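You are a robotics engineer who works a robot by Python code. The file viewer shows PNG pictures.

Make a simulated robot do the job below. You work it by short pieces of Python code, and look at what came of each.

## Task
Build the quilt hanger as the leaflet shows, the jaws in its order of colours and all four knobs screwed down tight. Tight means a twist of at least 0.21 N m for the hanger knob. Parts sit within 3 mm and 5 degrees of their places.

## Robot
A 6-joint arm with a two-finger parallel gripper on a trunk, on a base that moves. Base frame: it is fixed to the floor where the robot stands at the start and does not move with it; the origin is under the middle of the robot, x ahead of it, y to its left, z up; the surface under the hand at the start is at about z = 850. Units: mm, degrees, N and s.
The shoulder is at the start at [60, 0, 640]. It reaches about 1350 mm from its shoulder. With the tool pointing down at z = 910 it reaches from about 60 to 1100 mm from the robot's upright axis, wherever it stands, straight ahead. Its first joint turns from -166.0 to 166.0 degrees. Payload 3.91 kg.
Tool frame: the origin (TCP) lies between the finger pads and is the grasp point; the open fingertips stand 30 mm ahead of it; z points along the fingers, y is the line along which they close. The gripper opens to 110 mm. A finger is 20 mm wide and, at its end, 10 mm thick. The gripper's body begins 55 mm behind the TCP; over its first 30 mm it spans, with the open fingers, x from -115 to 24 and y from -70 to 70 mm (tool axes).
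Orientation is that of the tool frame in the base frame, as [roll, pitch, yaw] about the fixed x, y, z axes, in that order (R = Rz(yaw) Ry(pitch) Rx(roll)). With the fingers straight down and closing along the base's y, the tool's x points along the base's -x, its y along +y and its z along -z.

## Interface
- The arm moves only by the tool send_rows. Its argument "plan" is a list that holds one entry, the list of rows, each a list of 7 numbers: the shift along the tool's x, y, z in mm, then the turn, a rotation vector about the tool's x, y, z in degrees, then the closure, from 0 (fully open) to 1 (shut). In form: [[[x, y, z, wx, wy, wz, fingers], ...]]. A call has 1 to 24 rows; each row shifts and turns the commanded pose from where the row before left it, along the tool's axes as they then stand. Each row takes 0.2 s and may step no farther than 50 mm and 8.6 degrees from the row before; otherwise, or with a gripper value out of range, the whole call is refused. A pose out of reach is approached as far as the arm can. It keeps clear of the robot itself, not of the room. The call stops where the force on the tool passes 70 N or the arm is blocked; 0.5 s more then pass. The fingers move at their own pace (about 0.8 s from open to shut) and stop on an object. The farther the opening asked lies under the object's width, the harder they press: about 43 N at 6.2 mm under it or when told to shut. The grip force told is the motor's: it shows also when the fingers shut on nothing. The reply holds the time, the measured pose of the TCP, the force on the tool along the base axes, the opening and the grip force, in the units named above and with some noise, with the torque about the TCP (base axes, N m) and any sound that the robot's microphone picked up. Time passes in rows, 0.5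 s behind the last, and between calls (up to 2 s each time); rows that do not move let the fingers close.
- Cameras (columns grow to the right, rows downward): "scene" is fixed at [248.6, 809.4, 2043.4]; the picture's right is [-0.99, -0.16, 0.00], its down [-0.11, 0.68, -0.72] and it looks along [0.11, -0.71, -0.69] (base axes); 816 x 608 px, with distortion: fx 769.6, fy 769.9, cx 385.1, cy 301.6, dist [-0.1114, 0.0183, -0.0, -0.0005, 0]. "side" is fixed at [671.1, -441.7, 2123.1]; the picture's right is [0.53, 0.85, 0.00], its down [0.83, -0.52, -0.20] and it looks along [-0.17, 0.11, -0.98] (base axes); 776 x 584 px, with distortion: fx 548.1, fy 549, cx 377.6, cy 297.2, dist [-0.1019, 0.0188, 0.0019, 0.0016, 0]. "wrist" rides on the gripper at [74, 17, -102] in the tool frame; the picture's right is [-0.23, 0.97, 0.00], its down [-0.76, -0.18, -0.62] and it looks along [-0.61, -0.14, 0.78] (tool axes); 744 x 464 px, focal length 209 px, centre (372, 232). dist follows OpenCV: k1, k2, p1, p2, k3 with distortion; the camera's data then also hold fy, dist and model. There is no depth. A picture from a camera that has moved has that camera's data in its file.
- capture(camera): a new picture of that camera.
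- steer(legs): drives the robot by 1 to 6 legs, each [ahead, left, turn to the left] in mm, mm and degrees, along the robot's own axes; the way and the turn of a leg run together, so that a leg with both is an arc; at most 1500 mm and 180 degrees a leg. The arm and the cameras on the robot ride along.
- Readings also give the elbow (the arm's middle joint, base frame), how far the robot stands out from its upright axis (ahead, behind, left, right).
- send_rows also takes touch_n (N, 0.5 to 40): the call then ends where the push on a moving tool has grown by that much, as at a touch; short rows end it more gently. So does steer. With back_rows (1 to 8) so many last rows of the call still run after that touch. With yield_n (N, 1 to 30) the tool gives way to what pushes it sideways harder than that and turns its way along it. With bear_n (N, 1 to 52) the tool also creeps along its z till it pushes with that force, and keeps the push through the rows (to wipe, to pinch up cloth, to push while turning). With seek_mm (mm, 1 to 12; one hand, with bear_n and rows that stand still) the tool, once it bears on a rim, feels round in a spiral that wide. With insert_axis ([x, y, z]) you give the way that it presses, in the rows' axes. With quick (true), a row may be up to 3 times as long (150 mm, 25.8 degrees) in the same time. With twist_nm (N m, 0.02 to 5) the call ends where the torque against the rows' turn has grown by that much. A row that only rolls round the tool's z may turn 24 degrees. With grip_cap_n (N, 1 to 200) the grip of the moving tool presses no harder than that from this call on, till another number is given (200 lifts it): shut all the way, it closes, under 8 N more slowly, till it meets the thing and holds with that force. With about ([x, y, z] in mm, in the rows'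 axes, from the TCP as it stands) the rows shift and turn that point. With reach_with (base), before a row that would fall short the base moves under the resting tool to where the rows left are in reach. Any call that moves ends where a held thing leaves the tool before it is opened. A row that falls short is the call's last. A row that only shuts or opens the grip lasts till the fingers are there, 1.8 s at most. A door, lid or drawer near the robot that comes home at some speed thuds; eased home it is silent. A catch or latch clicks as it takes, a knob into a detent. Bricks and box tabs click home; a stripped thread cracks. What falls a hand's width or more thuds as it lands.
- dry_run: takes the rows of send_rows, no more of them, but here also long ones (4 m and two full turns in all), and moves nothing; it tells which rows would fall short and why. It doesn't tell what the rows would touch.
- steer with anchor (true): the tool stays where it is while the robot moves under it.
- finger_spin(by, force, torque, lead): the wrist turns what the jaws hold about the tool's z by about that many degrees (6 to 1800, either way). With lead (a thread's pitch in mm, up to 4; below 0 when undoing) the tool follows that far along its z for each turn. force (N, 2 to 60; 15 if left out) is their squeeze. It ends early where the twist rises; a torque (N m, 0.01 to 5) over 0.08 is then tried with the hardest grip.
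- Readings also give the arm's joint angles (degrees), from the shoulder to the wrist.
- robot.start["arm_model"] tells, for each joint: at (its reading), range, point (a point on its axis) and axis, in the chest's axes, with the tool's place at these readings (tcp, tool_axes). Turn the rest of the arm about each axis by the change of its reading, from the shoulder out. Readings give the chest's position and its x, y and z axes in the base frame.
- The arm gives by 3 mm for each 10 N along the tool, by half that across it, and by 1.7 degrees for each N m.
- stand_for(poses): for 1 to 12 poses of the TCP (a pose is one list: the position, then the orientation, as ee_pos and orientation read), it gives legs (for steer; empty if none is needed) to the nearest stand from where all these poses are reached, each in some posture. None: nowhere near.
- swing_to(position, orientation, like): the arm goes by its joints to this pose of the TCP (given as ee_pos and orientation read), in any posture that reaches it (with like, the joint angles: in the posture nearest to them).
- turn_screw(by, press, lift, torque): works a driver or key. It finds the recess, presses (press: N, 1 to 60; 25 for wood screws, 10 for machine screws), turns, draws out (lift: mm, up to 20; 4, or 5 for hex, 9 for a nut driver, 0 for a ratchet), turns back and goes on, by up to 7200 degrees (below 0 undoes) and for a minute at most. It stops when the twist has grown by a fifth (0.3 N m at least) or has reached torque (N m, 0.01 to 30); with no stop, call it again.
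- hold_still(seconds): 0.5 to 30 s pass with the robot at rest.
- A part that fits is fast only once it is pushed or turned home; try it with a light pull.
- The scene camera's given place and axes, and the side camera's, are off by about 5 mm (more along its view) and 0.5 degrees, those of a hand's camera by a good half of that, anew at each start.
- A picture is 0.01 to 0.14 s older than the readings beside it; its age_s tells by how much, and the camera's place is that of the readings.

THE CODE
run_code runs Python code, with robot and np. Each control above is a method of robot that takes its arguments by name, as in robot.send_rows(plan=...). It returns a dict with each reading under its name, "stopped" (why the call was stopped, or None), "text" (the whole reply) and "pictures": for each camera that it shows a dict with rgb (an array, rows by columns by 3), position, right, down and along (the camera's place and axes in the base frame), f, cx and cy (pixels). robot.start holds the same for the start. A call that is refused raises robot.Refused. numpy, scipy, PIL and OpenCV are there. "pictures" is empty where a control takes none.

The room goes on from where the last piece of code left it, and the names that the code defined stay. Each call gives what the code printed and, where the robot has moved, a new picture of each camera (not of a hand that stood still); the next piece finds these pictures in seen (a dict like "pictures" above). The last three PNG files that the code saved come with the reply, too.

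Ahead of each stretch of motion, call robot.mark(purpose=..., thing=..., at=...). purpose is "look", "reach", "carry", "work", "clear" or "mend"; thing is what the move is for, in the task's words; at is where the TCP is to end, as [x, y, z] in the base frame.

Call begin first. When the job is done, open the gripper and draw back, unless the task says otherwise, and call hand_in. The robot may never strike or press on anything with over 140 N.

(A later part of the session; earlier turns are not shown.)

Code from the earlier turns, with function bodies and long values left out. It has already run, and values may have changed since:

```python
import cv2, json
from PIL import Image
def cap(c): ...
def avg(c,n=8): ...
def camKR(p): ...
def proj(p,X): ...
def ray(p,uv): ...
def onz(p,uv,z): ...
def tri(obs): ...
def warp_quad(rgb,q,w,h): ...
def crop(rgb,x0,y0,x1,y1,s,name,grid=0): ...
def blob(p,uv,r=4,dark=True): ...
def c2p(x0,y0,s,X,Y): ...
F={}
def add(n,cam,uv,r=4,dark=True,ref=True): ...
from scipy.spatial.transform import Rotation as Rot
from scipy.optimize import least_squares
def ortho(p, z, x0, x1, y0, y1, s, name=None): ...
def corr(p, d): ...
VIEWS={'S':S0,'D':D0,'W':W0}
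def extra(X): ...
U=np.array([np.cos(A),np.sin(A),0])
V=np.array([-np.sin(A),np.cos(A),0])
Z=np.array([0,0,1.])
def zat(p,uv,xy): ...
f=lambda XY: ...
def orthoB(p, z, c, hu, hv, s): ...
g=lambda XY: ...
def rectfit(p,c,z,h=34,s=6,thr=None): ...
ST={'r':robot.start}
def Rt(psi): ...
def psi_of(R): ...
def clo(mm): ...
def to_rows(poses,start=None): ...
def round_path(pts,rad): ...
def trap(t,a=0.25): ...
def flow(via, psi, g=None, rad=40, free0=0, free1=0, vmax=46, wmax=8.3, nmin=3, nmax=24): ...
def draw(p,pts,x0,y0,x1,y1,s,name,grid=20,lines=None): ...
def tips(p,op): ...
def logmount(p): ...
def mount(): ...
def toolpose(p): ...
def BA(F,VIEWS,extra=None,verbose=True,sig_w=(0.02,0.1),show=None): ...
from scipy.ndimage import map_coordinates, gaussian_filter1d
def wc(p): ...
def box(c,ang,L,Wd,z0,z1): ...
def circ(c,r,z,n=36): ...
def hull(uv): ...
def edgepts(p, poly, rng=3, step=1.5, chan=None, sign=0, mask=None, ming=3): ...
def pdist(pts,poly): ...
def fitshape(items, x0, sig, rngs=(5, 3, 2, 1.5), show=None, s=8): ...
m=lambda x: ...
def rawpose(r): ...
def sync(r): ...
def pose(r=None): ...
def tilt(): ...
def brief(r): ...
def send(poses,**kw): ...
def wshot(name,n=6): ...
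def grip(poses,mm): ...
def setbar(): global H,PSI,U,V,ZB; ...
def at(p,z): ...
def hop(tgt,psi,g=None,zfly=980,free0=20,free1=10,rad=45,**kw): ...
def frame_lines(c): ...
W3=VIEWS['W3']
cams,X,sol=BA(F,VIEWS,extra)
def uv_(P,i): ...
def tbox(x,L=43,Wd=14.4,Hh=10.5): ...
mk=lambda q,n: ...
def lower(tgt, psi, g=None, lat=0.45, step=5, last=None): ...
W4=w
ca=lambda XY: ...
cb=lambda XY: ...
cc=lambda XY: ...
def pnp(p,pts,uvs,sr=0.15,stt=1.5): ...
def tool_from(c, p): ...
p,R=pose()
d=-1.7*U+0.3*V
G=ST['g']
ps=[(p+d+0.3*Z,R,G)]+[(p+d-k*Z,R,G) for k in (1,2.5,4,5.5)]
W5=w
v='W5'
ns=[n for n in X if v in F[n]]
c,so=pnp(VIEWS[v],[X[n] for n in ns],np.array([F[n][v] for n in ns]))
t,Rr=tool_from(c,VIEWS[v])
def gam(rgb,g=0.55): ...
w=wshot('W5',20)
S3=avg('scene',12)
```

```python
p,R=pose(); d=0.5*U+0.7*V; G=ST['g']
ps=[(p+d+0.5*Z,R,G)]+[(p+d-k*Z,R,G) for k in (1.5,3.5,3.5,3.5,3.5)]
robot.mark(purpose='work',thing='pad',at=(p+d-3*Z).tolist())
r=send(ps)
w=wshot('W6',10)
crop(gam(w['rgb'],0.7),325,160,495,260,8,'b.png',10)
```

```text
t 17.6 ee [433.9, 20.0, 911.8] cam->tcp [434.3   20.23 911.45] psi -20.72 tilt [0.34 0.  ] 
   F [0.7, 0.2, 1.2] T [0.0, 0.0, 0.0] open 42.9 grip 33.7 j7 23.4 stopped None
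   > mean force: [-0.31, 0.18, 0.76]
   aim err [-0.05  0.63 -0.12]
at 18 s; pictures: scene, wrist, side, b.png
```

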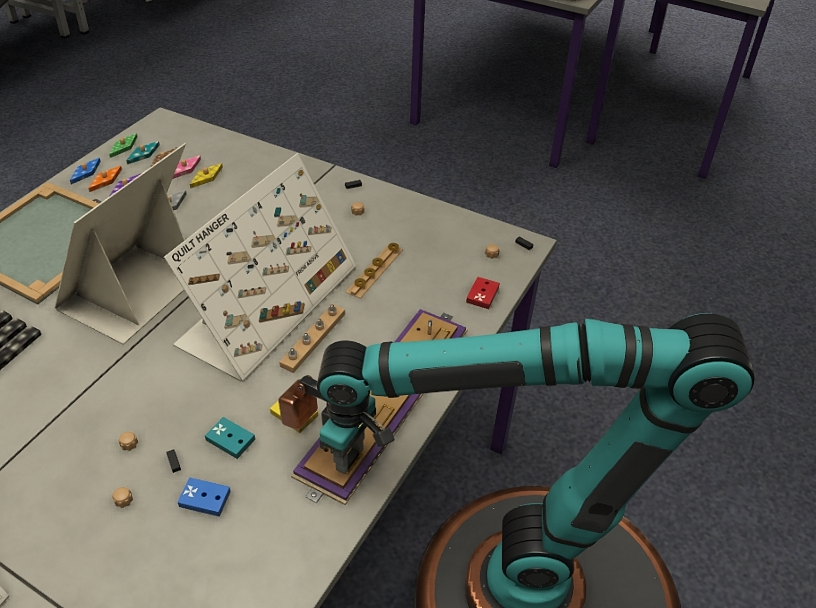

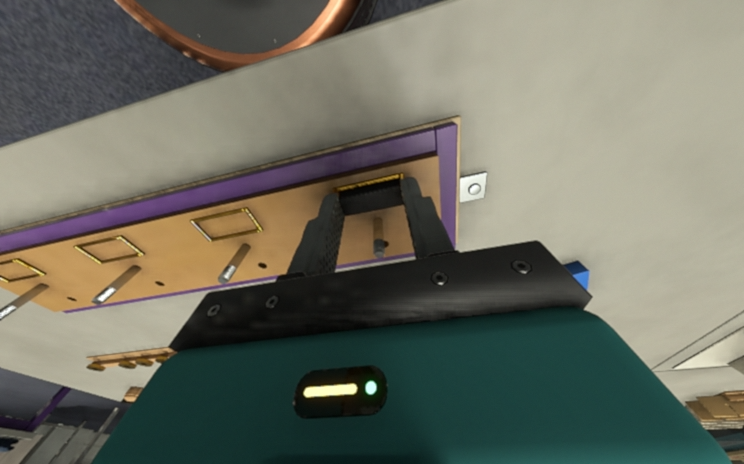

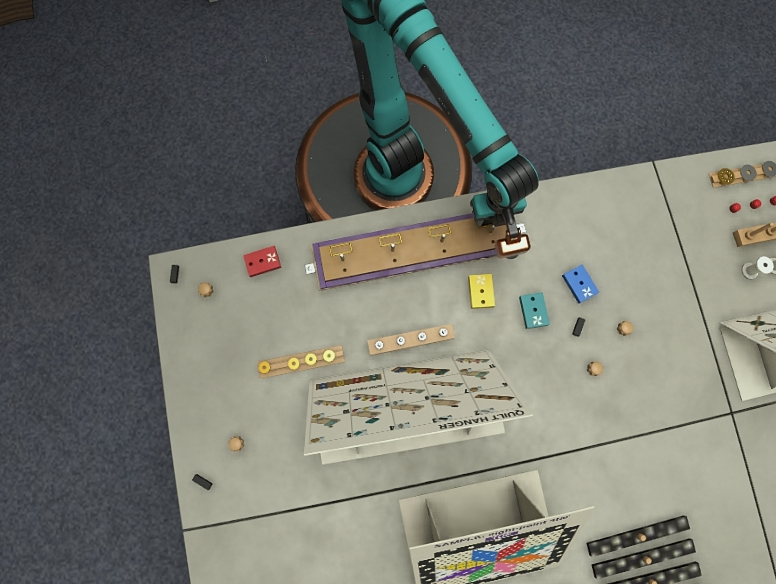

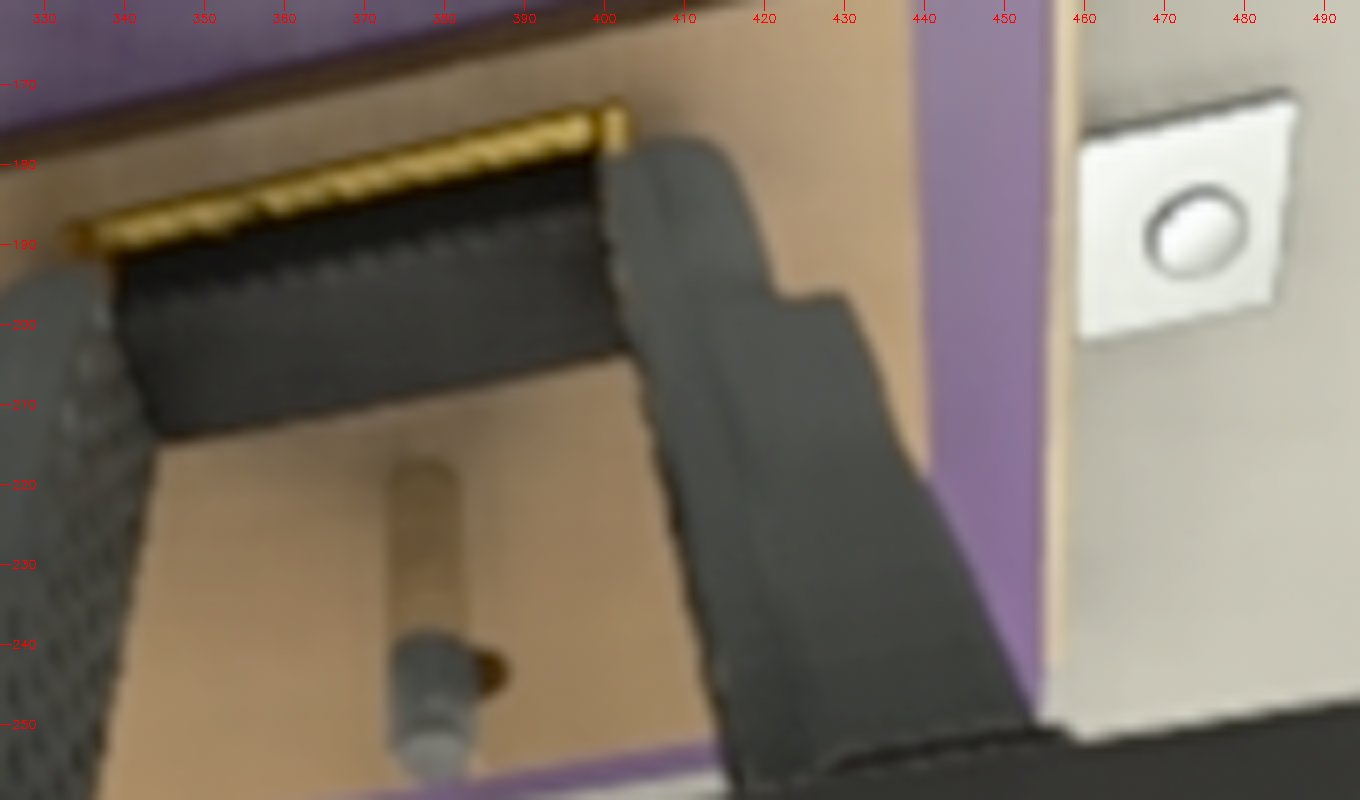

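```python
W6=w
for n in ('h2','h3','h4'): F[n]['W6']=blob(W6,proj(wc(W6),X[n])[0],7)
F['h1']['W6']=cb((477,673)); F['s1']['W6']=cb((433,757)); F['tabL']['W6']=cb((1196,232)); F['tabLa']['W6']=cb((1299,99)); F['tabLb']['W6']=cb((1276,302))
for n in ('f1a','f1b'): F.pop(n)
def extra(X):
    r=[]
    for g_ in (['h1','h2','h3','h4'],['yc','ye','tc','te','bc','be','rc','re'],['w1','w2','w3','w4'],['s1','s2','s3','s4']):
        g_=[n for n in g_ if n in X]
        z=np.array([X[n][2] for n in g_]); r+=list((z-z.mean())/0.15)
    for i in (1,2,3): r.append((np.linalg.norm(X['h%d'%i]-X['h%d'%(i+1)])-120)/0.1)
    return r
cams,X,sol=BA(F,VIEWS,extra,sig_w=(0.1,0.7))
setbar(); Sc,Dc,Wc=cams['S'],cams['D'],cams['W']
for v in cams:
    if v[0]=='W':
        t,Rr=tool_from(cams[v],VIEWS[v]); print(v,t,uv_(t,1),t-toolpose(VIEWS[v])[0])
for i in (1,2,3,4): print(uv_(X['s%d'%i],i))
im=[orthoB(cams[v],ZB,H[1]-26*U-170*V,60,260,3) for v in ('W3','W','S')]
Image.fromarray(np.vstack(im)).save('a.png')
```

```text
S [-0.07 -0.23  0.49 -1.44 -0.86 -0.03] D [-0.04 -0.01  0.17  1.49  1.04  0.67] 
W [ 0.25  0.14 -0.05  1.6  -0.12  2.12] sd [0.14 0.07 0.06 0.24 0.74 1.43] fing [-0.39  1.11 -0.1   0.08] cost 29.4 175
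h1 [482.17   1.88 875.04] [0.8 0.5 1.5] {'S': 0.1, 'D': 0.1, 'W': 0.1, 'W3': 0.2, 'W4': 0.3, 'W5': 0.1, 'W6': 0.2}
h2 [ 439.93 -110.49  875.07] [0.7 0.5 1.5] {'S': 0.2, 'D': 0.1, 'W': 0.1, 'W3': 0.2, 'W4': 0.2, 'W5': 0.1, 'W6': 0.1}
h3 [ 397.72 -222.83  875.05] [0.7 0.5 1.5] {'S': 0.2, 'D': 0.1, 'W': 0.1, 'W3': 0.1, 'W4': 0.1, 'W5': 0.1, 'W6': 0.1}
h4 [ 355.61 -335.2   875.03] [0.8 0.5 1.5] {'S': 0.2, 'D': 0.0, 'W': 0.2, 'W3': 0.1, 'W4': 0.1, 'W5': 0.1, 'W6': 0.1}
yc [567.2  -86.39 867.27] [0.8 0.6 1.5] {'D': 0.0, 'W': 0.2, 'S': 0.1}
ye [589.95 -98.63 867.25] [0.8 0.6 1.5] {'D': 0.1, 'W': 0.1, 'S': 0.1}
tc [670.01  -4.67 867.27] [0.9 0.7 1.5] {'D': 0.1, 'W': 0.1, 'S': 0.0}
te [646.05   5.43 867.25] [0.9 0.7 1.5] {'D': 0.1, 'W': 0.2, 'S': 0.1}
bc [676.46 128.42 867.26] [0.9 0.7 1.5] {'D': 0.0, 'W': 0.0, 'S': 0.0}
be [650.49 130.24 867.28] [0.9 0.7 1.5] {'D': 0.1, 'W': 0.1, 'S': 0.1}
w1 [ 507.62 -469.78  866.36] [0.9 0.7 1.6] {'W': 0.1, 'D': 0.1, 'S': 0.0}
w2 [ 491.89 -509.36  866.41] [0.9 0.6 1.6] {'W': 0.1, 'D': 0.1, 'S': 0.1, 'W1': 0.1}
w3 [ 479.92 -548.05  866.35] [0.9 0.6 1.6] {'W': 0.1, 'D': 0.1, 'S': 0.1, 'W1': 0.2, 'W2': 0.1}
w4 [ 452.04 -610.18  866.31] [0.9 0.7 1.6] {'W': 0.1, 'D': 0.0, 'S': 0.1, 'W1': 0.1, 'W2': 0.2}
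rc [ 227.43 -492.12  867.27] [0.9 0.7 1.5] {'S': 0.1, 'D': 0.1}
re [ 221.5  -517.26  867.24] [0.9 0.8 1.5] {'S': 0.2, 'D': 0.2}
tabR [ 302.78 -401.98  854.9 ] [0.8 0.6 1.6] {'W': 0.1, 'D': 0.2, 'S': 0.1}
p2a [ 256.07 -665.48  860.29] [0.8 1.6 3.6] {'W1': 0.1, 'W': 0.2}
p2b [ 266.52 -675.27  861.37] [0.9 1.6 3.3] {'W1': 0.2, 'W': 0.3}
p2c [ 297.4  -645.21  859.84] [1.  1.  2.7] {'W1': 0.1, 'W': 0.2}
tcorner [  59.54 -724.59  849.44] [2.  1.4 2.8] {'W1': 0.1, 'D': 0.1}
tabL [486.72  87.55 856.02] [0.8 0.5 1.6] {'W3': 0.0, 'S': 0.1, 'D': 0.2, 'W4': 0.1, 'W5': 0.1, 'W6': 0.0}
s1 [457.75  10.75 913.19] [0.7 0.5 1.5] {'W3': 0.2, 'S': 0.4, 'D': 0.2, 'W4': 0.2, 'W5': 0.1, 'W6': 0.3}
s2 [ 415.77 -101.37  913.19] [0.7 0.6 1.5] {'W3': 0.2, 'S': 0.3, 'D': 0.3, 'W': 0.6, 'W4': 0.1}
s3 [ 373.17 -213.31  913.12] [0.7 0.6 1.5] {'W3': 0.3, 'S': 0.2, 'D': 0.2, 'W': 0.1, 'W4': 0.2}
s4 [ 331.13 -325.65  913.15] [0.8 0.7 1.5] {'W3': 0.2, 'S': 0.4, 'W': 0.3}
tabLa [481.5  101.48 850.67] [5.4 2.1 8.4] {'W3': 0.0, 'W4': 0.2, 'W5': 0.2, 'W6': 0.1}
tabLb [500.48  92.38 855.12] [6.  1.6 7.8] {'W3': 0.0, 'W4': 0.1, 'W5': 0.2, 'W6': 0.2}
PSI -20.57893491888273 ZB 875.0486150982549
W [ 384.57 -508.09 1177.45] [  87.9 -511.7  302.4] [-0.05  0.11  0.93]
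W1 [ 271.11 -656.2   947.62] [  33.7 -690.3   72.6] [-0.12  0.32 -0.19]
W2 [ 277.47 -654.99  887.3 ] [  39.3 -686.9   12.3] [0.34 0.37 0.18]
W3 [433.86  19.38 929.17] [-51.4  -0.6  54.1] [-0.42 -0.63 -0.31]
W4 [435.51  18.44 914.98] [-49.5  -0.9  39.9] [ 0.01  0.04 -0.82]
W5 [433.43  19.07 914.92] [-51.7  -1.   39.9] [-0.16 -0.02 -0.16]
W6 [434.5   19.85 911.89] [-50.9   0.1  36.8] [ 0.2  -0.38  0.44]
[-26.   -0.3  38.1]
[-25.8   0.   38.1]
[-26.3   0.3  38.1]
[-26.3   0.3  38.1]
at 18 s; pictures: a.png
```

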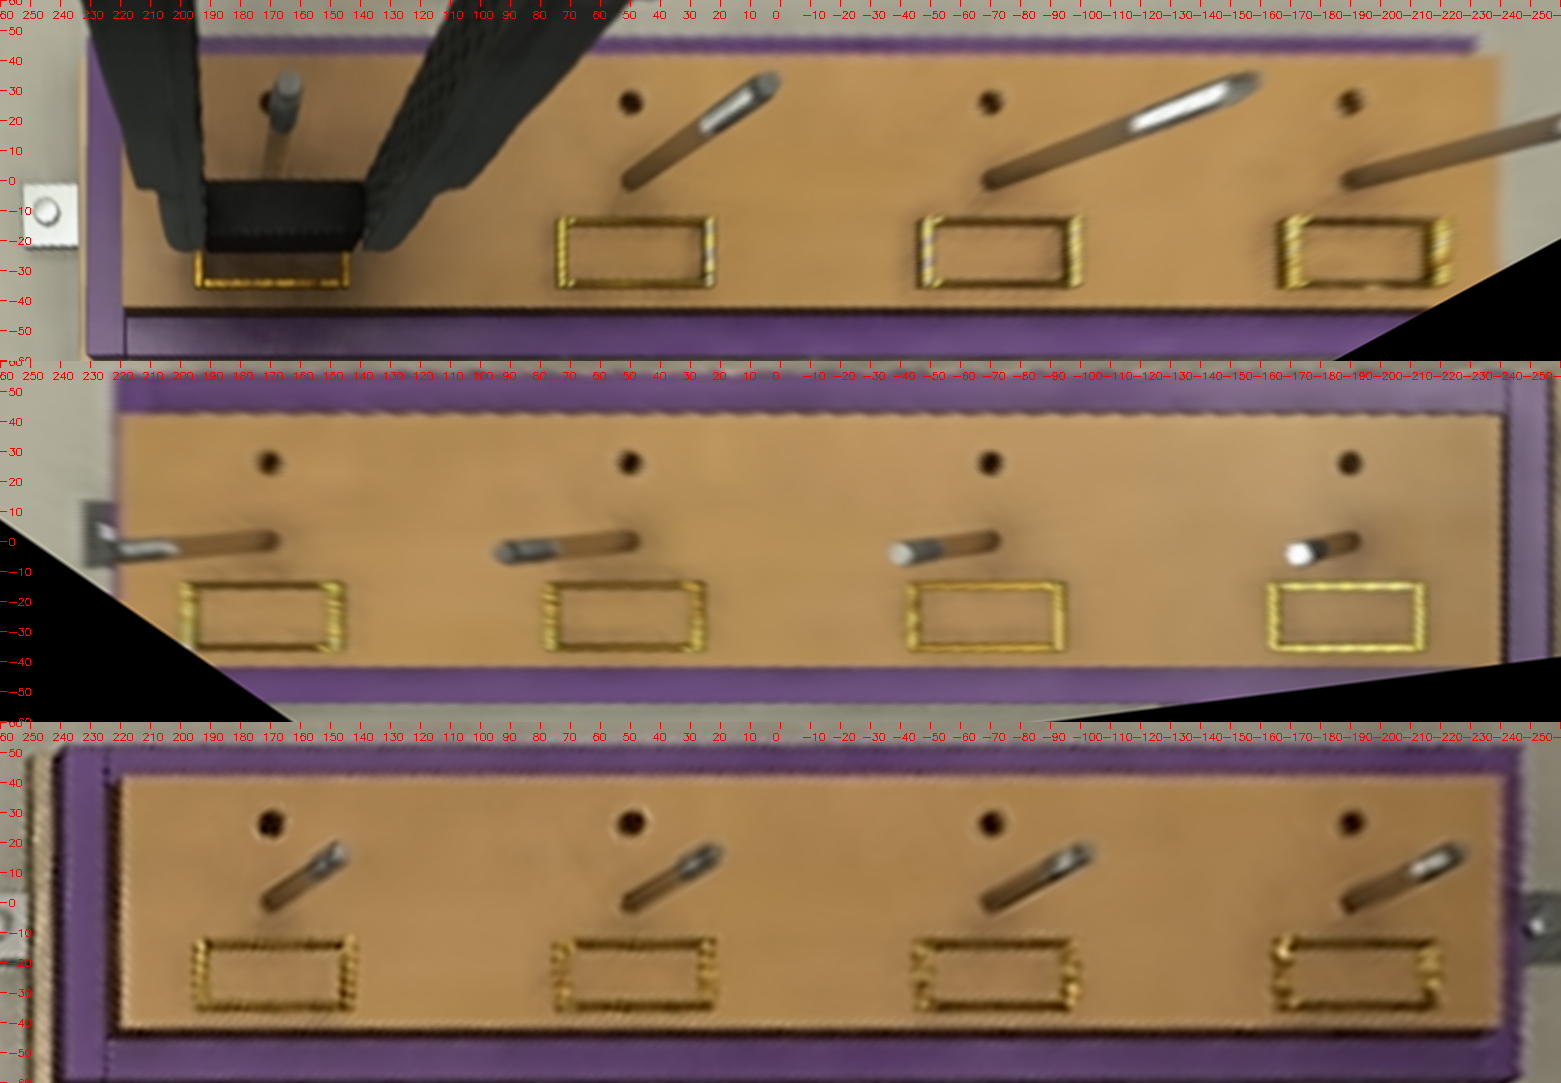

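```python
ZT=850.5
def B(i,u=0,v=0,z=0): return H[i]*[1,1,0]+ZB*Z+u*U+v*V+z*Z
def cyl(c,r,z0,z1,n=24): return np.vstack([circ(c,r,z0,n),circ(c,r,z1,n)])
def tbx(x0,x1,y0,y1,z0,z1): return np.array([[x,y,z] for x in (x0,x1) for y in (y0,y1) for z in (z0,z1)],float)
BODY=np.array([(88,464),(166,350),(203,286),(270,272),(455,245),(540,236),(597,298),(744,440),(744,464)])
STATE={i:dict(pad=False,pin=False,jaw=False,washer=False,knob=False) for i in (1,2,3,4)}
def occmask(c,p,op,held=None,extra_occ=(),grow=2):
    t,Rr=tool_from(c,p); M=np.zeros(p['rgb'].shape[:2],np.uint8); cv2.fillPoly(M,[BODY.astype(np.int32)],1)
    L=[]
    for s in (-1,1):
        L+=[t+tbx(-10,10,s*op/2,s*(op/2+12),30,0)@Rr.T,t+tbx(-11,11,s*op/2,s*(op/2+20),12,-52)@Rr.T]
    if held is not None: L.append(t+held@Rr.T)
    for P_ in L+list(extra_occ): fillhull(M,c,P_)
    return cv2.dilate(M,np.ones((2*grow+1,2*grow+1),np.uint8))
def fillhull(M,c,P_):
    if ((P_-c['position'])@c['along']).min()<15: return
    uv=proj(c,P_); cv2.fillConvexPoly(M,np.clip(uv[hull(uv)],-3000,3000).round().astype(np.int32),1)
def bar_occ():
    o=[]
    for i,s in STATE.items():
        o.append(cyl(B(i,-26),3.8,ZB,ZB+38))
        if s['pad']: o.append(box(B(i,-51),PSI+90,45,16,ZB,ZB+11))
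        if s['pin']: o+= [cyl(B(i),10,ZB,ZB+11),cyl(B(i),4,ZB,ZB+24)]
        if s['jaw']: o.append(box(B(i,-26),PSI,81,56,ZB+10,ZB+28))
        if s['knob']: o.append(cyl(B(i,-26),19,ZB+26,ZB+55))
    return o
def search(img,q,n,rng,chan=None,ming=3):
    ts=np.arange(-rng-1,rng+1.01,0.25); xy=q[:,None,:]+ts[None,:,None]*n[:,None,:]
    pr=np.stack([map_coordinates(img[...,k],[xy[...,1],xy[...,0]],order=1,mode='nearest') for k in range(3)],-1)
    gr=gaussian_filter1d(pr,2.5,axis=1,order=1)*4
    gm=np.linalg.norm(gr,axis=2)/1.732 if chan is None else gr@np.array(chan)
    k=np.argmax(gm[:,4:-4],1)+4; i=np.arange(len(q)); a,b_,c_=gm[i,k-1],gm[i,k],gm[i,k+1]
    ok=(b_>ming)&(k>4)&(k<len(ts)-5)
    return ts[k]+0.25*0.5*(a-c_)/(a-2*b_+c_-1e-9),ok
def bar_samples(C):
    # returns list of (points, points moved outward, channel weights (gradient outward), group, on-plane?)
    S_=[]; wood=[-0.5,-0.5,0]
    vs=np.arange(-405,46,4.); us=np.arange(-64,13,2.)
    for u,sg in ((-68,-1),(16,1)):
        P_=np.array([B(1,u,v) for v in vs]); S_.append((P_,P_+sg*U*0.1,V,wood,'long',True))
    for v,sg in ((50,1),(-410,-1)):
        P_=np.array([B(1,u,v) for u in us]); S_.append((P_,P_+sg*V*0.1,U,[0,-0.3,0.7] if False else None,'end',True))
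    for i,s in STATE.items():
        if not s['pin']:
            t=np.linspace(0,2*np.pi,20,endpoint=False); d=np.stack([np.cos(t),np.sin(t),0*t],1)
            S_.append((B(i)+RH*d,B(i)+(RH+.1)*d,np.cross(Z,d),[.5,.5,0],'hole%d'%i,True))
        if not s['knob']:
            c0=B(i,-26); e=np.cross(Z,c0-C); e/=np.linalg.norm(e)
            zs=np.arange(31 if s['washer'] else 28,36.1,1.)
            for sg in (-1,1):
                P_=c0+sg*RS*e+zs[:,None]*Z; S_.append((P_,P_+0.1*sg*e,Z,None,'stud%d'%i,False))
                if not s['jaw']:
                    P_=c0+sg*RS2*e+np.arange(4,21,1.5)[:,None]*Z; S_.append((P_,P_+0.1*sg*e,Z,[.5,.5,0],'shaft%d'%i,False))
    return S_
RH,RS,RS2=3.7,3.4,3.3
def barpose(p,op,held=None,show=None,verbose=True,rngs=(4,2.5,1.5)):
    base=wc(p); img=p['rgb'].astype(np.float32); d=np.zeros(6); c=base
    for rg in rngs:
        M0=occmask(c,p,op,held); M1=occmask(c,p,op,held,bar_occ()); obs=[]
        for P_,Po,T_,ch,gname,pl in bar_samples(c['position']):
            fr=(P_-c['position'])@c['along']>40
            q=proj(c,P_); tq=proj(c,P_+0.1*T_)-q; n=np.stack([tq[:,1],-tq[:,0]],1); n/=np.linalg.norm(n,axis=1)[:,None]+1e-12
            n*=np.sign(((proj(c,Po)-q)*n).sum(1))[:,None]
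            ok=fr&(q[:,0]>5)&(q[:,0]<738)&(q[:,1]>5)&(q[:,1]<458)
            qi=np.clip(q.round().astype(int),0,[743,463]); ok&=((M1 if pl else M0)[qi[:,1],qi[:,0]]==0)
            if not ok.any(): continue
            off,o2=search(img,q[ok],n[ok],rg,ch,ming=4)
            if o2.any(): obs.append((P_[ok][o2],(q[ok]+off[:,None]*n[ok])[o2],n[ok][o2],gname))
        PP=np.vstack([o[0] for o in obs]); QQ=np.vstack([o[1] for o in obs]); NN=np.vstack([o[2] for o in obs])
        sg=np.concatenate([np.full(len(o[0]),1.0 if o[3] in('long','end') else 0.6) for o in obs])
        def res(d): return np.concatenate([((proj(corr(base,d),PP)-QQ)*NN).sum(1)/sg,d[:3]/0.12,d[3:]/1.0])
        so=least_squares(res,d,loss='cauchy',f_scale=1.0); d=so.x; c=corr(base,d)
    t,Rr=tool_from(c,p); rr=so.fun[:-6]*sg
    if verbose:
        k=0; s=''
        for o in obs:
            s+=' %s:%.1f'%(o[3],np.median(rr[k:k+len(o[0])])); k+=len(o[0])
        sd=np.sqrt(np.diag(np.linalg.inv(so.jac.T@so.jac)))
        print('barpose tcp',t,'vs reading',t-toolpose(p)[0],'psi %.2f'%psi_of(Rr),'tilt',Rot.from_matrix(Rr@Rt(psi_of(Rr)).T).as_rotvec(degrees=True)[:2],'n',len(rr),'med %.2f'%np.median(abs(rr)))
        if verbose>1: print('   ',s)
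    if show:
        im=cv2.resize(p['rgb'][60:340],None,fx=2.2,fy=2.2,interpolation=cv2.INTER_CUBIC)
        for q,e in zip(QQ,rr): cv2.circle(im,(int((q[0]+.5)*2.2),int((q[1]-59.5)*2.2)),1,(0,255,0) if abs(e)<0.6 else (255,0,0),-1)
        Image.fromarray(im).save(show)
    return c,t,Rr
HP=tbx(-8,9,-22,22,25,37)
for v in ('W3','W4','W5','W6'):
    c,t,Rr=barpose(VIEWS[v],43,HP,show='a.png',verbose=2); print('  ',uv_(t,1),uv_(tool_from(cams[v],VIEWS[v])[0],1))
```

```text
barpose tcp [434.49  19.25 929.86] vs reading [ 0.2  -0.75  0.38] psi -20.64 tilt [0.02 0.53] n 455 med 0.13
     long:0.0 long:-0.1 end:0.4 end:-0.0 hole1:0.1 stud1:-0.7 shaft1:0.5 stud1:-0.8 shaft1:-0.2 hole2:0.1 stud2:-0.1 shaft2:-0.4 stud2:1.3 shaft2:-0.5 hole3:0.0 stud3:0.1 shaft3:-0.3 stud3:0.9 shaft3:-0.6 hole4:-0.1 stud4:0.2 shaft4:-0.2 stud4:1.0 shaft4:-0.6
   [-50.7  -0.5  54.8] [-51.4  -0.6  54.1]
barpose tcp [436.02  18.56 915.67] vs reading [ 0.53  0.16 -0.13] psi -20.63 tilt [0.47 0.68] n 390 med 0.15
     long:0.0 long:-0.1 end:0.1 end:0.1 hole1:-0.3 stud1:-0.4 shaft1:-0.6 stud1:-0.8 shaft1:-0.7 hole2:0.0 stud2:0.1 shaft2:-0.3 stud2:1.1 shaft2:-0.7 hole3:0.0 stud3:0.2 shaft3:-0.3 stud3:0.8 shaft3:-0.8 hole4:-0.1 stud4:0.1 shaft4:-0.2 stud4:1.1 shaft4:-0.6
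   [-49.1  -0.6  40.6] [-49.5  -0.9  39.9]
barpose tcp [433.86  19.27 915.45] vs reading [0.28 0.18 0.37] psi -20.65 tilt [0.44 0.6 ] n 397 med 0.17
     long:0.0 long:-0.1 end:0.2 end:0.0 hole1:-0.1 stud1:-0.4 shaft1:-0.5 stud1:-0.8 shaft1:-0.4 hole2:-0.0 stud2:0.0 shaft2:-0.3 stud2:1.1 shaft2:-0.7 hole3:-0.0 stud3:0.2 shaft3:-0.2 stud3:1.0 shaft3:-0.7 hole4:-0.1 stud4:0.2 shaft4:-0.3 stud4:1.2 shaft4:-0.6
   [-51.3  -0.7  40.4] [-51.7  -1.   39.9]
barpose tcp [434.96  19.98 912.58] vs reading [ 0.66 -0.25  1.12] psi -20.67 tilt [0.45 0.65] n 381 med 0.17
     long:0.0 long:-0.1 end:0.2 end:0.1 hole1:-0.2 stud1:-0.4 shaft1:-0.8 stud1:-0.9 shaft1:-0.6 hole2:-0.0 stud2:0.0 shaft2:-0.3 stud2:1.1 shaft2:-0.7 hole3:0.0 stud3:0.1 shaft3:-0.3 stud3:0.9 shaft3:-0.7 hole4:-0.2 shaft4:-0.3 stud4:1.2 shaft4:-0.6
   [-50.6   0.4  37.5] [-50.9   0.1  36.8]
at 18 s; pictures: a.png
```

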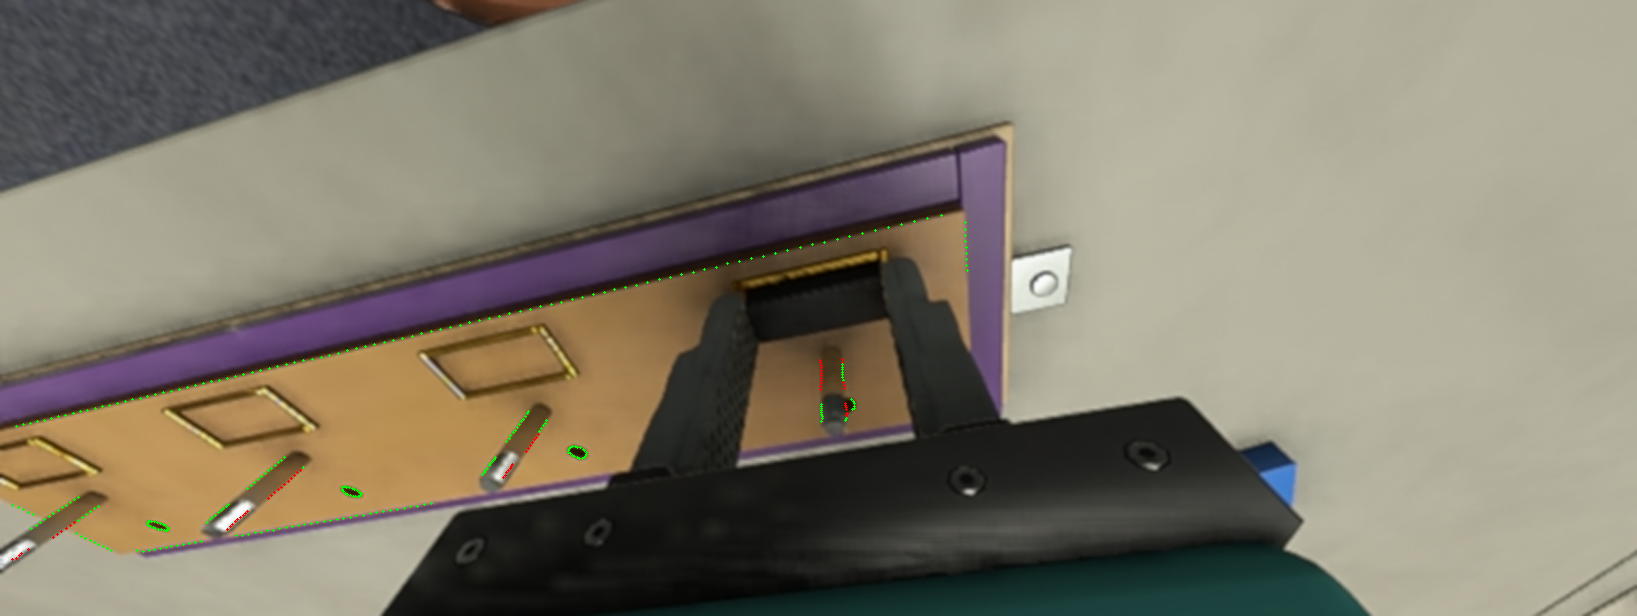

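```python
PAR=dict(un=-68,uf=16,v1=50,v2=-410,rh=3.7,rs=3.8,rs2=3.8,us=-26)
def bar_samples(C):
    S_=[]; wood=[-0.5,-0.5,0]; chroma=np.array([0.7,0,-0.7]); q=PAR
    vs=np.arange(-405,46,4.); us=np.arange(-64,13,2.)
    for u,sg,ch,nm in ((q['un'],-1,wood,'near'),(q['uf'],1,-chroma,'far')):
        P_=B(1,u)+vs[:,None]*V; S_.append((P_,P_+sg*U*0.1,V,ch,nm,True))
    for v,sg,nm in ((q['v1'],1,'end1'),(q['v2'],-1,'end2')):
        P_=B(1,0,v)+us[:,None]*U; S_.append((P_,P_+sg*V*0.1,U,-chroma,nm,True))
    for i,s in STATE.items():
        if not s['pin']:
            t=np.linspace(0,2*np.pi,20,endpoint=False); d=np.stack([np.cos(t),np.sin(t),0*t],1)
            S_.append((B(i)+q['rh']*d,B(i)+(q['rh']+.1)*d,np.cross(Z,d),[.5,.5,0],'hole%d'%i,True))
        if not s['knob']:
            c0=B(i,q['us']); e=np.cross(Z,c0-C); e/=np.linalg.norm(e)
            for sg in (-1,1):
                if not s['jaw']:
                    P_=c0+sg*q['rs']*e+np.arange(28,35.1,1.)[:,None]*Z; S_.append((P_,P_+0.1*sg*e,Z,chroma,'stud%d'%i,False))
                    P_=c0+sg*q['rs2']*e+np.arange(4,21,1.5)[:,None]*Z; S_.append((P_,P_+0.1*sg*e,Z,[.5,.5,0],'shaft%d'%i,False))
    return S_
def bar_obs(c,p,op,held,rg):
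    img=p['rgb'].astype(np.float32); M0=occmask(c,p,op,held); M1=occmask(c,p,op,held,bar_occ()); obs=[]
    for j,(P_,Po,T_,ch,gname,pl) in enumerate(bar_samples(c['position'])):
        fr=(P_-c['position'])@c['along']>40
        q=proj(c,P_); tq=proj(c,P_+0.1*T_)-q; n=np.stack([tq[:,1],-tq[:,0]],1); n/=np.linalg.norm(n,axis=1)[:,None]+1e-12
        n*=np.sign(((proj(c,Po)-q)*n).sum(1))[:,None]
        ok=fr&(q[:,0]>5)&(q[:,0]<738)&(q[:,1]>5)&(q[:,1]<458)
        qi=np.clip(q.round().astype(int),0,[743,463]); ok&=((M1 if pl else M0)[qi[:,1],qi[:,0]]==0)
        if not ok.any(): continue
        off,o2=search(img,q[ok],n[ok],rg,ch,ming=3)
        if o2.any(): obs.append((P_[ok][o2],(q[ok]+off[:,None]*n[ok])[o2],n[ok][o2],gname,j,np.where(ok)[0][o2]))
    return obs
def barpose(p,op,held=None,show=None,verbose=True,rngs=(4,2.5,1.5)):
    base=wc(p); d=np.zeros(6); c=base
    for rg in rngs:
        obs=bar_obs(c,p,op,held,rg)
        PP=np.vstack([o[0] for o in obs]); QQ=np.vstack([o[1] for o in obs]); NN=np.vstack([o[2] for o in obs])
        sg=np.concatenate([np.full(len(o[0]),1.5 if o[3] in('near','far') else 0.8) for o in obs])
        def res(d): return np.concatenate([((proj(corr(base,d),PP)-QQ)*NN).sum(1)/sg,d[:3]/0.1,d[3:]/1.0])
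        so=least_squares(res,d,loss='cauchy',f_scale=0.8); d=so.x; c=corr(base,d)
    t,Rr=tool_from(c,p); rr=so.fun[:-6]*sg
    if verbose:
        k=0; s=''
        for o in obs:
            s+=' %s:%.1f'%(o[3],np.median(rr[k:k+len(o[0])])); k+=len(o[0])
        print('barpose tcp',t,'vs reading',t-toolpose(p)[0],'psi %.2f'%psi_of(Rr),'tilt',Rot.from_matrix(Rr@Rt(psi_of(Rr)).T).as_rotvec(degrees=True)[:2],'n',len(rr),'med %.2f'%np.median(abs(rr)))
        if verbose>1: print('   ',s)
    if show:
        im=cv2.resize(p['rgb'][60:340],None,fx=2.2,fy=2.2,interpolation=cv2.INTER_CUBIC)
        for q,e in zip(QQ,rr): cv2.circle(im,(int((q[0]+.5)*2.2),int((q[1]-59.5)*2.2)),1,(0,255,0) if abs(e)<0.6 else (255,0,0),-1)
        Image.fromarray(im).save(show)
    return c,t,Rr
vs_=['W3','W4','W5','W6']; OB={v:bar_obs(cams[v],VIEWS[v],43,HP,2) for v in vs_}
keys=list(PAR); P0=np.array([PAR[k] for k in keys],float)
def res(x):
    PAR.update(zip(keys,x[:8])); r=[(x[:8]-P0)/np.array([.5,.5,.5,.5,.5,.5,.5,.1])]
    for i,v in enumerate(vs_):
        d=x[8+6*i:14+6*i]; c=corr(wc(VIEWS[v]),d); S_=bar_samples(c['position'])
        for o in OB[v]: r.append(((proj(c,S_[o[4]][0][o[5]])-o[1])*o[2]).sum(1)/(1.5 if o[3] in('near','far') else 0.8))
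        r+=[d[:3]/0.1,d[3:]/0.7]
    return np.concatenate(r)
so=least_squares(res,np.concatenate([P0,np.zeros(24)]),loss='cauchy',f_scale=0.8); res(so.x); print(PAR)
for v in vs_:
    c,t,Rr=barpose(VIEWS[v],43,HP,show='a.png',verbose=2); print('  ',uv_(t,1),uv_(tool_from(cams[v],VIEWS[v])[0],1))
```

```text
{'un': np.float64(-68.25059928647114), 'uf': np.float64(16.02726360925333), 'v1': np.float64(49.8778191065274), 'v2': np.float64(-409.6717224876327), 'rh': np.float64(3.7848943952772633), 'rs': np.float64(3.6060301316221928), 'rs2': np.float64(3.685579200674572), 'us': np.float64(-25.996753931796444)}
barpose tcp [433.93  19.6  929.32] vs reading [-0.35 -0.4  -0.16] psi -20.65 tilt [-0.23 -0.08] n 451 med 0.06
     near:0.0 far:-0.0 end1:0.1 end2:-0.0 hole1:0.0 stud1:-0.3 shaft1:0.9 stud1:-1.2 shaft1:0.2 hole2:0.1 stud2:0.0 shaft2:-0.0 stud2:0.0 shaft2:0.1 hole3:0.1 stud3:0.1 shaft3:0.0 stud3:0.0 shaft3:-0.0 hole4:-0.1 stud4:1.0 shaft4:0.0 stud4:0.6 shaft4:0.0
   [-51.4  -0.4  54.3] [-51.4  -0.6  54.1]
barpose tcp [435.53  18.67 915.08] vs reading [ 0.03  0.27 -0.72] psi -20.63 tilt [0.22 0.  ] n 388 med 0.05
     near:-0.0 far:0.0 end1:0.1 end2:0.1 hole1:-0.1 stud1:-0.2 shaft1:-0.2 stud1:-1.1 shaft1:-0.1 hole2:0.1 stud2:0.0 shaft2:-0.0 stud2:-0.0 shaft2:0.0 hole3:0.1 stud3:0.1 shaft3:0.0 stud3:0.1 shaft3:-0.1 hole4:-0.1 stud4:0.4 shaft4:0.0 stud4:0.5 shaft4:-0.0
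   [-49.6  -0.7  40. ] [-49.5  -0.9  39.9]
barpose tcp [433.38  19.41 915.08] vs reading [-0.2   0.32  0.  ] psi -20.63 tilt [0.25 0.04] n 390 med 0.05
     near:-0.0 far:0.0 end1:-0.0 end2:0.0 hole1:-0.1 stud1:-0.0 shaft1:-0.1 stud1:-0.9 shaft1:0.1 hole2:0.0 stud2:-0.1 shaft2:-0.0 stud2:-0.1 shaft2:0.1 hole3:0.1 stud3:0.2 shaft3:0.0 stud3:0.1 shaft3:-0.1 hole4:-0.1 stud4:0.5 shaft4:0.0 stud4:0.5 shaft4:-0.0
   [-51.8  -0.7  40. ] [-51.7  -1.   39.9]
barpose tcp [434.52  20.17 912.15] vs reading [ 0.22 -0.06  0.69] psi -20.66 tilt [0.24 0.05] n 379 med 0.06
     near:-0.0 far:0.0 end1:-0.0 end2:0.0 hole1:-0.2 stud1:-0.5 shaft1:-0.3 stud1:-0.9 shaft1:-0.1 hole2:0.1 stud2:-0.1 shaft2:0.0 stud2:-0.0 shaft2:-0.0 hole3:0.1 stud3:0.3 shaft3:0.0 stud3:0.0 shaft3:-0.1 hole4:-0.1 shaft4:0.0 stud4:0.6 shaft4:0.0
   [-51.    0.4  37.1] [-50.9   0.1  36.8]
at 18 s; pictures: a.png
```

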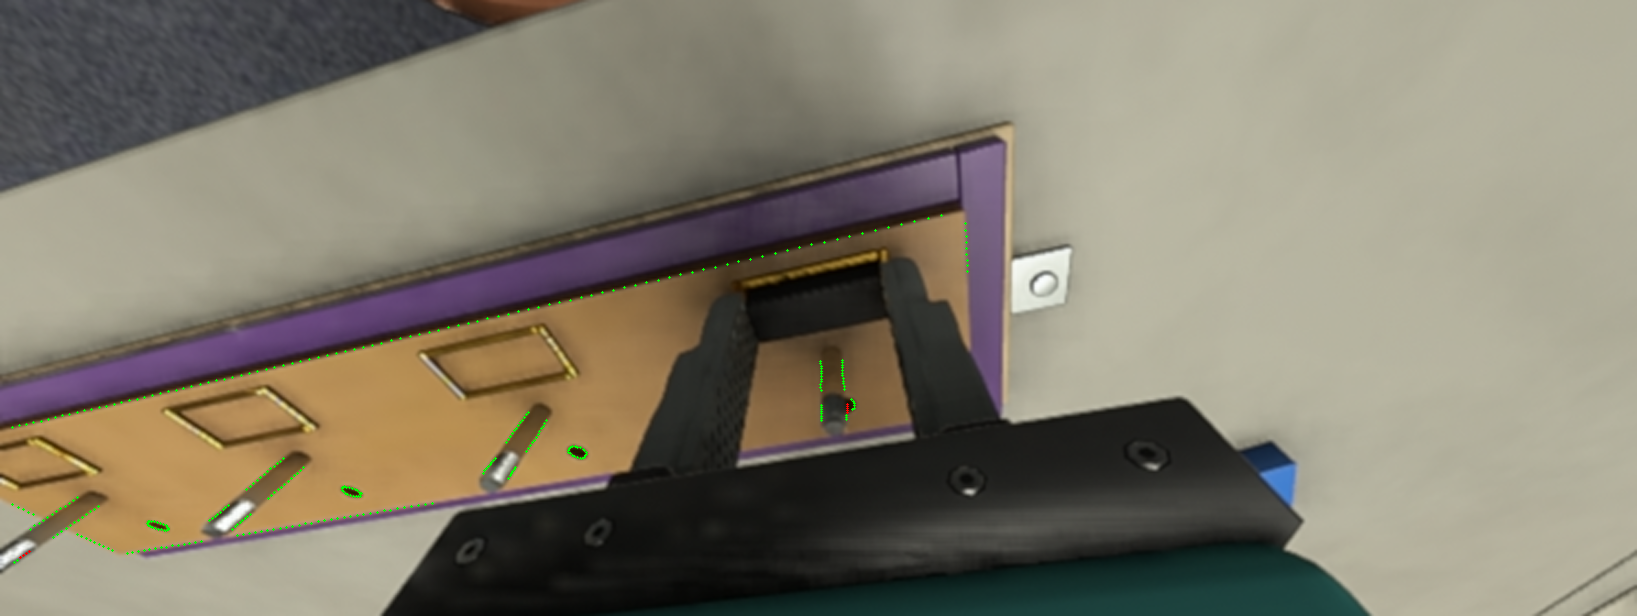

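```python
LF={}
for nm,sx,dx in [('TL',(47,558),(62,273)),('TR',(712,42),(1204,73)),('BR',(1003,607),(1178,448)),('BL',(437,1177),(283,600))]:
    LF[nm]=tri([(Sc,c2p(155,145,5,*sx)),(Dc,c2p(295,340,5,1249-dx[0],649-dx[1]))])[0]
PINS={}
for i,(sx,dx) in enumerate([((272,697),(467,711)),((437,517),(361,732)),((594,347),(254,753)),((746,177),(146,775))]):
    PINS[i+1]=tri([(Sc,c2p(270,295,12,*sx)),(Dc,c2p(350,190,5,*dx))])[0]
print(PINS)
def grid3(x0,x1,y0,y1,z0,z1,n=4): return np.array([[x,y,z] for x in np.linspace(x0,x1,n) for y in np.linspace(y0,y1,n) for z in np.linspace(z0,z1,n)])
def handpts(op): return np.vstack([grid3(-118,-60,-48,48,-55,-160),grid3(-35,26,-78,78,-55,-130),grid3(40,100,-10,50,-85,-150),grid3(-50,50,-50,50,-130,-280),grid3(-10,10,-op/2-20,op/2+20,-55,10,3),grid3(-10,10,-op/2-11,op/2+11,10,30,3)])
def leafclear(ps):
    o=LF['BL']; e1=LF['BR']-o; L1=np.linalg.norm(e1); e1=e1/L1; e2=LF['TL']-o; e2-=e1*(e2@e1); L2=np.linalg.norm(e2); e2/=L2; best=1e9
    for q,Q,g_ in ps:
        P_=q+handpts(110*(1-g_))@Q.T-o; a=np.clip(P_@e1,0,L1); b=np.clip(P_@e2,0,L2)
        best=min(best,np.linalg.norm(P_-a[:,None]*e1-b[:,None]*e2,axis=1).min())
    return best
def go(ps,**kw):
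    cl=leafclear(ps); print('rows',len(ps),'leaflet clearance %.0f'%cl)
    assert cl>12 and len(ps)<=24
    d=robot.dry_run(plan=[to_rows(ps)])['text']; assert 'every row is in reach' in d,d
    return send(ps,**kw)
def release(mm):
    p,R=pose(); ST['psi_goal']=ST['psi']; return send([(p,R,clo(mm))])
def leave(mm,tgt,psi,g,**kw):
    # open to mm, then flow on to tgt in the same call
    p,R=pose(); g0=ST['g']; ST['g']=clo(mm); ps=hop(tgt,psi,g,**kw); ST['g']=g0
    return [(p,R,clo(mm))]+ps
robot.mark(purpose='clear',thing='pad',at=at(pose()[0],960).tolist())
r=release(52); STATE[1]['pad']=True
tgt=at(PINS[1],935)
ps=hop(tgt,PSI+72,clo(36),zfly=975,free0=30,free1=25)
robot.mark(purpose='reach',thing='pin',at=at(PINS[1],900).tolist())
r=go(ps)
w=wshot('W7')
crop(w['rgb'],300,110,460,270,7,'a.png',10)
```

```text
{1: array([ 601.23, -219.38,  879.52]), 2: array([ 583.55, -265.88,  879.34]), 3: array([ 565.95, -312.4 ,  878.35]), 4: array([ 548.49, -359.58,  878.27])}
t 18.2 ee [435.4, 20.4, 909.2] cam->tcp [434.09  20.28 909.86] psi -20.67 tilt [0.22 0.07] 
   F [0.9, 0.1, -0.3] T [0.0, 0.04, -0.01] open 51.7 grip 0.0 j7 23.4 stopped None
   > mean force: [-0.12, -0.24, 0.32]
   aim err [-0.21  0.05 -1.59]
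rows 17 leaflet clearance 42
t 22.4 ee [603.2, -218.9, 935.6] cam->tcp [ 602.31 -218.54  936.32] psi 51.54 tilt [-0.17  0.23] 
   F [0.4, 0.3, 0.1] T [-0.01, -0.01, 0.01] open 36.0 grip 0.1 j7 -73.5 stopped None
   aim err [1.08 0.84 1.32]
at 22 s; pictures: scene, wrist, side, a.png
```

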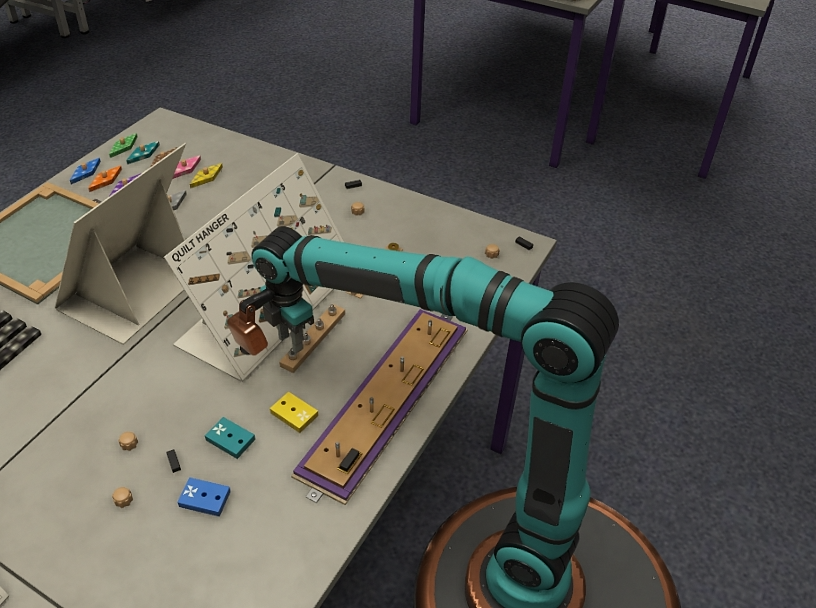

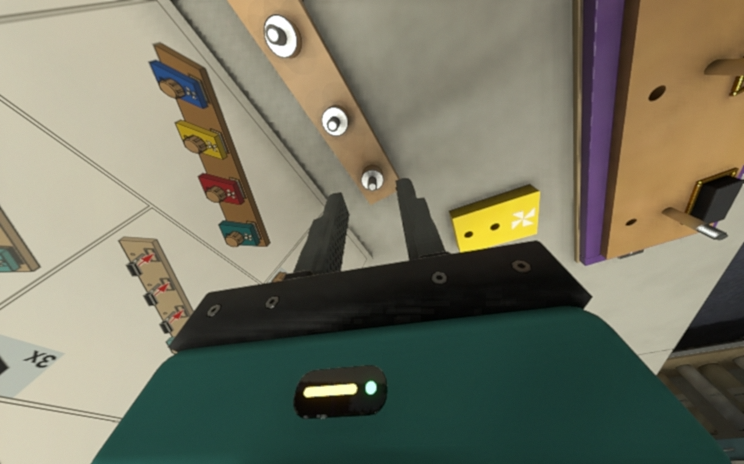

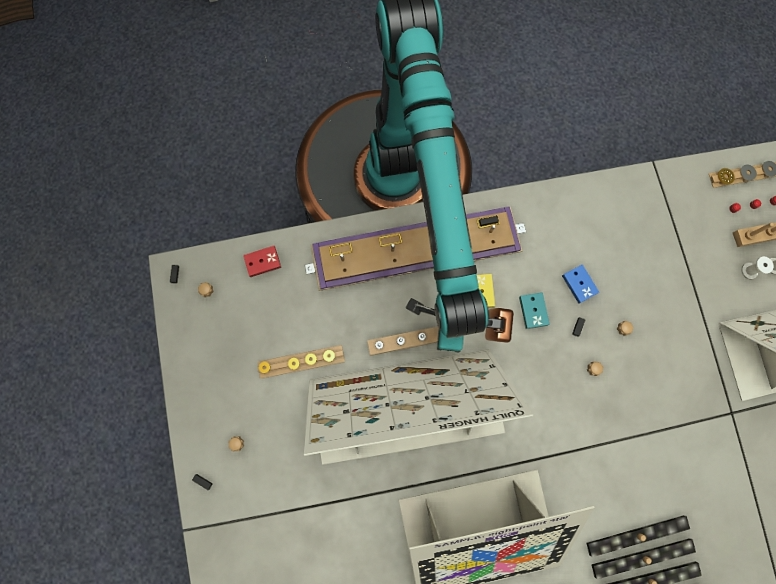

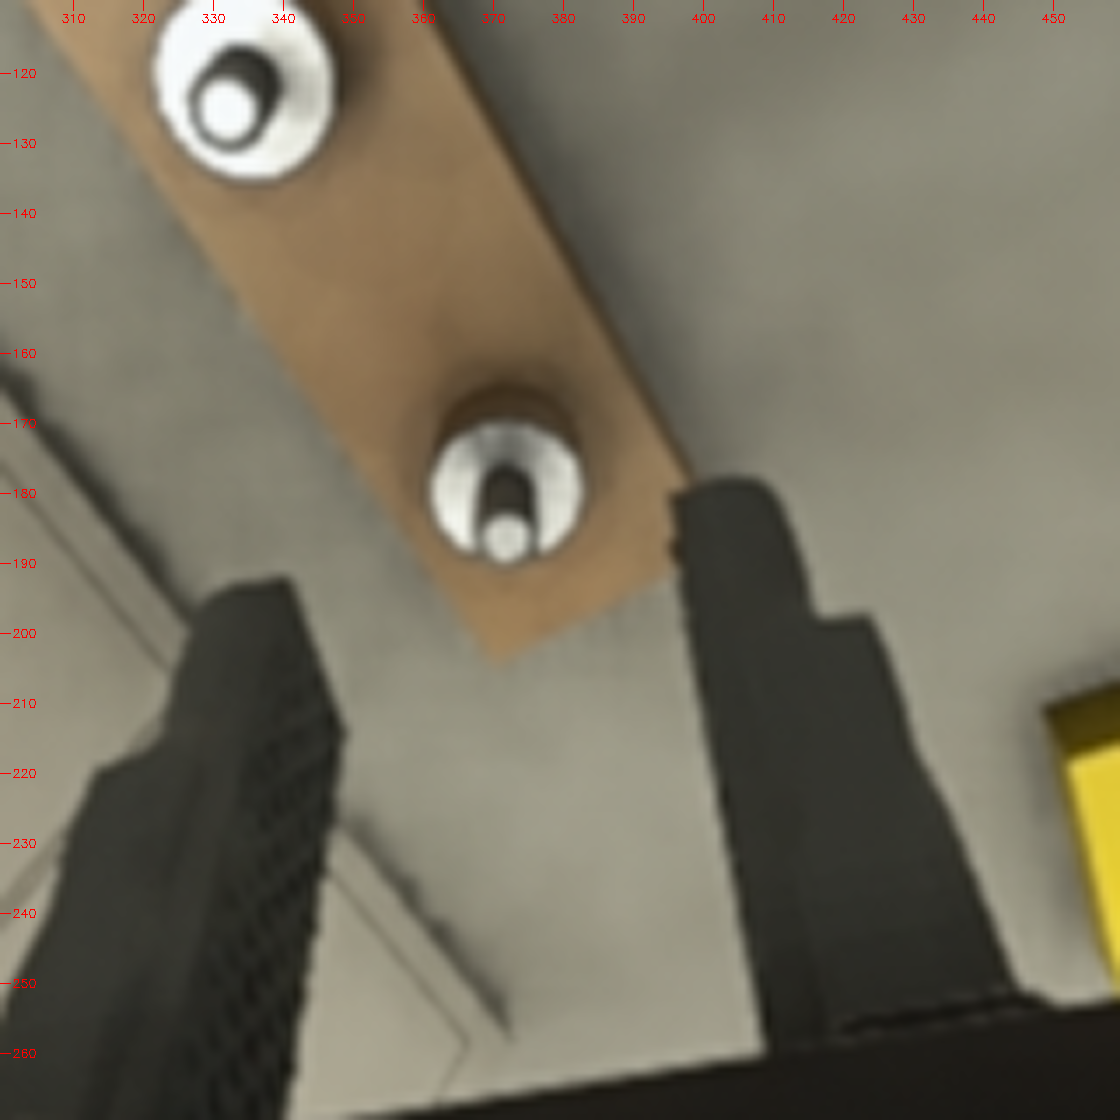

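```python
W7=w; c7=wc(w)
def leafview(c,s=3.2):
    o=LF['BL']; e1=LF['BR']-o; L1=np.linalg.norm(e1); e1=e1/L1; e2=LF['TL']-o; e2-=e1*(e2@e1); L2=np.linalg.norm(e2); e2/=L2
    a,b=np.meshgrid(np.arange(0,L1,1/s),np.arange(L2,0,-1/s)); P_=o+a.reshape(-1,1)*e1+b.reshape(-1,1)*e2
    uv=proj(c,P_); uv[(P_-c['position'])@c['along']<10]=-100; uv=uv.reshape(a.shape+(2,)).astype(np.float32)
    return cv2.remap(c['rgb'],uv[...,0],uv[...,1],cv2.INTER_CUBIC)
Image.fromarray(leafview(c7,5)[700:,:1500]).save('a.png')
for n,rr_ in (('h1',8),('h2',12),('yc',7),('ye',7)):
    F[n]['W7']=blob(w,proj(c7,X[n])[0],rr_); print(n,F[n]['W7']-proj(c7,X[n])[0])
crop(w['rgb'],590,40,744,270,5,'b.png',10)
BR=dict(chan=[0,0,1],sign=-1)
for i in (1,2,3):
    mm=lambda x:circ(x[:2],x[3],x[2])
    xx=fitshape([(c7,mm,BR)],[*PINS[i][:2],879,9],[3,3,0.05,2],rngs=(4,2.5,1.5),show='c.png' if i==1 else None)
    F['pin%d'%i]={'W7':proj(c7,xx[:3])[0]}
for i,(sx,dx) in enumerate([((272,697),(467,711)),((437,517),(361,732)),((594,347),(254,753)),((746,177),(146,775))]):
    F.setdefault('pin%d'%(i+1),{}).update({'D':np.array(c2p(350,190,5,*dx))})
```

```text
h1 [0.4  0.05]
h2 [-0.27  0.24]
yc [ 0.32 -0.39]
ye [ 0.16 -0.39]
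fit [ 600.52 -219.05  879.      8.55] n 43 med|r| 0.09 inl 0.93
fit [ 583.05 -265.42  879.      8.53] n 55 med|r| 0.09 inl 1.00
fit [ 565.6  -311.72  879.      8.46] n 77 med|r| 0.11 inl 1.00
at 22 s; pictures: a.png, b.png, c.png
```

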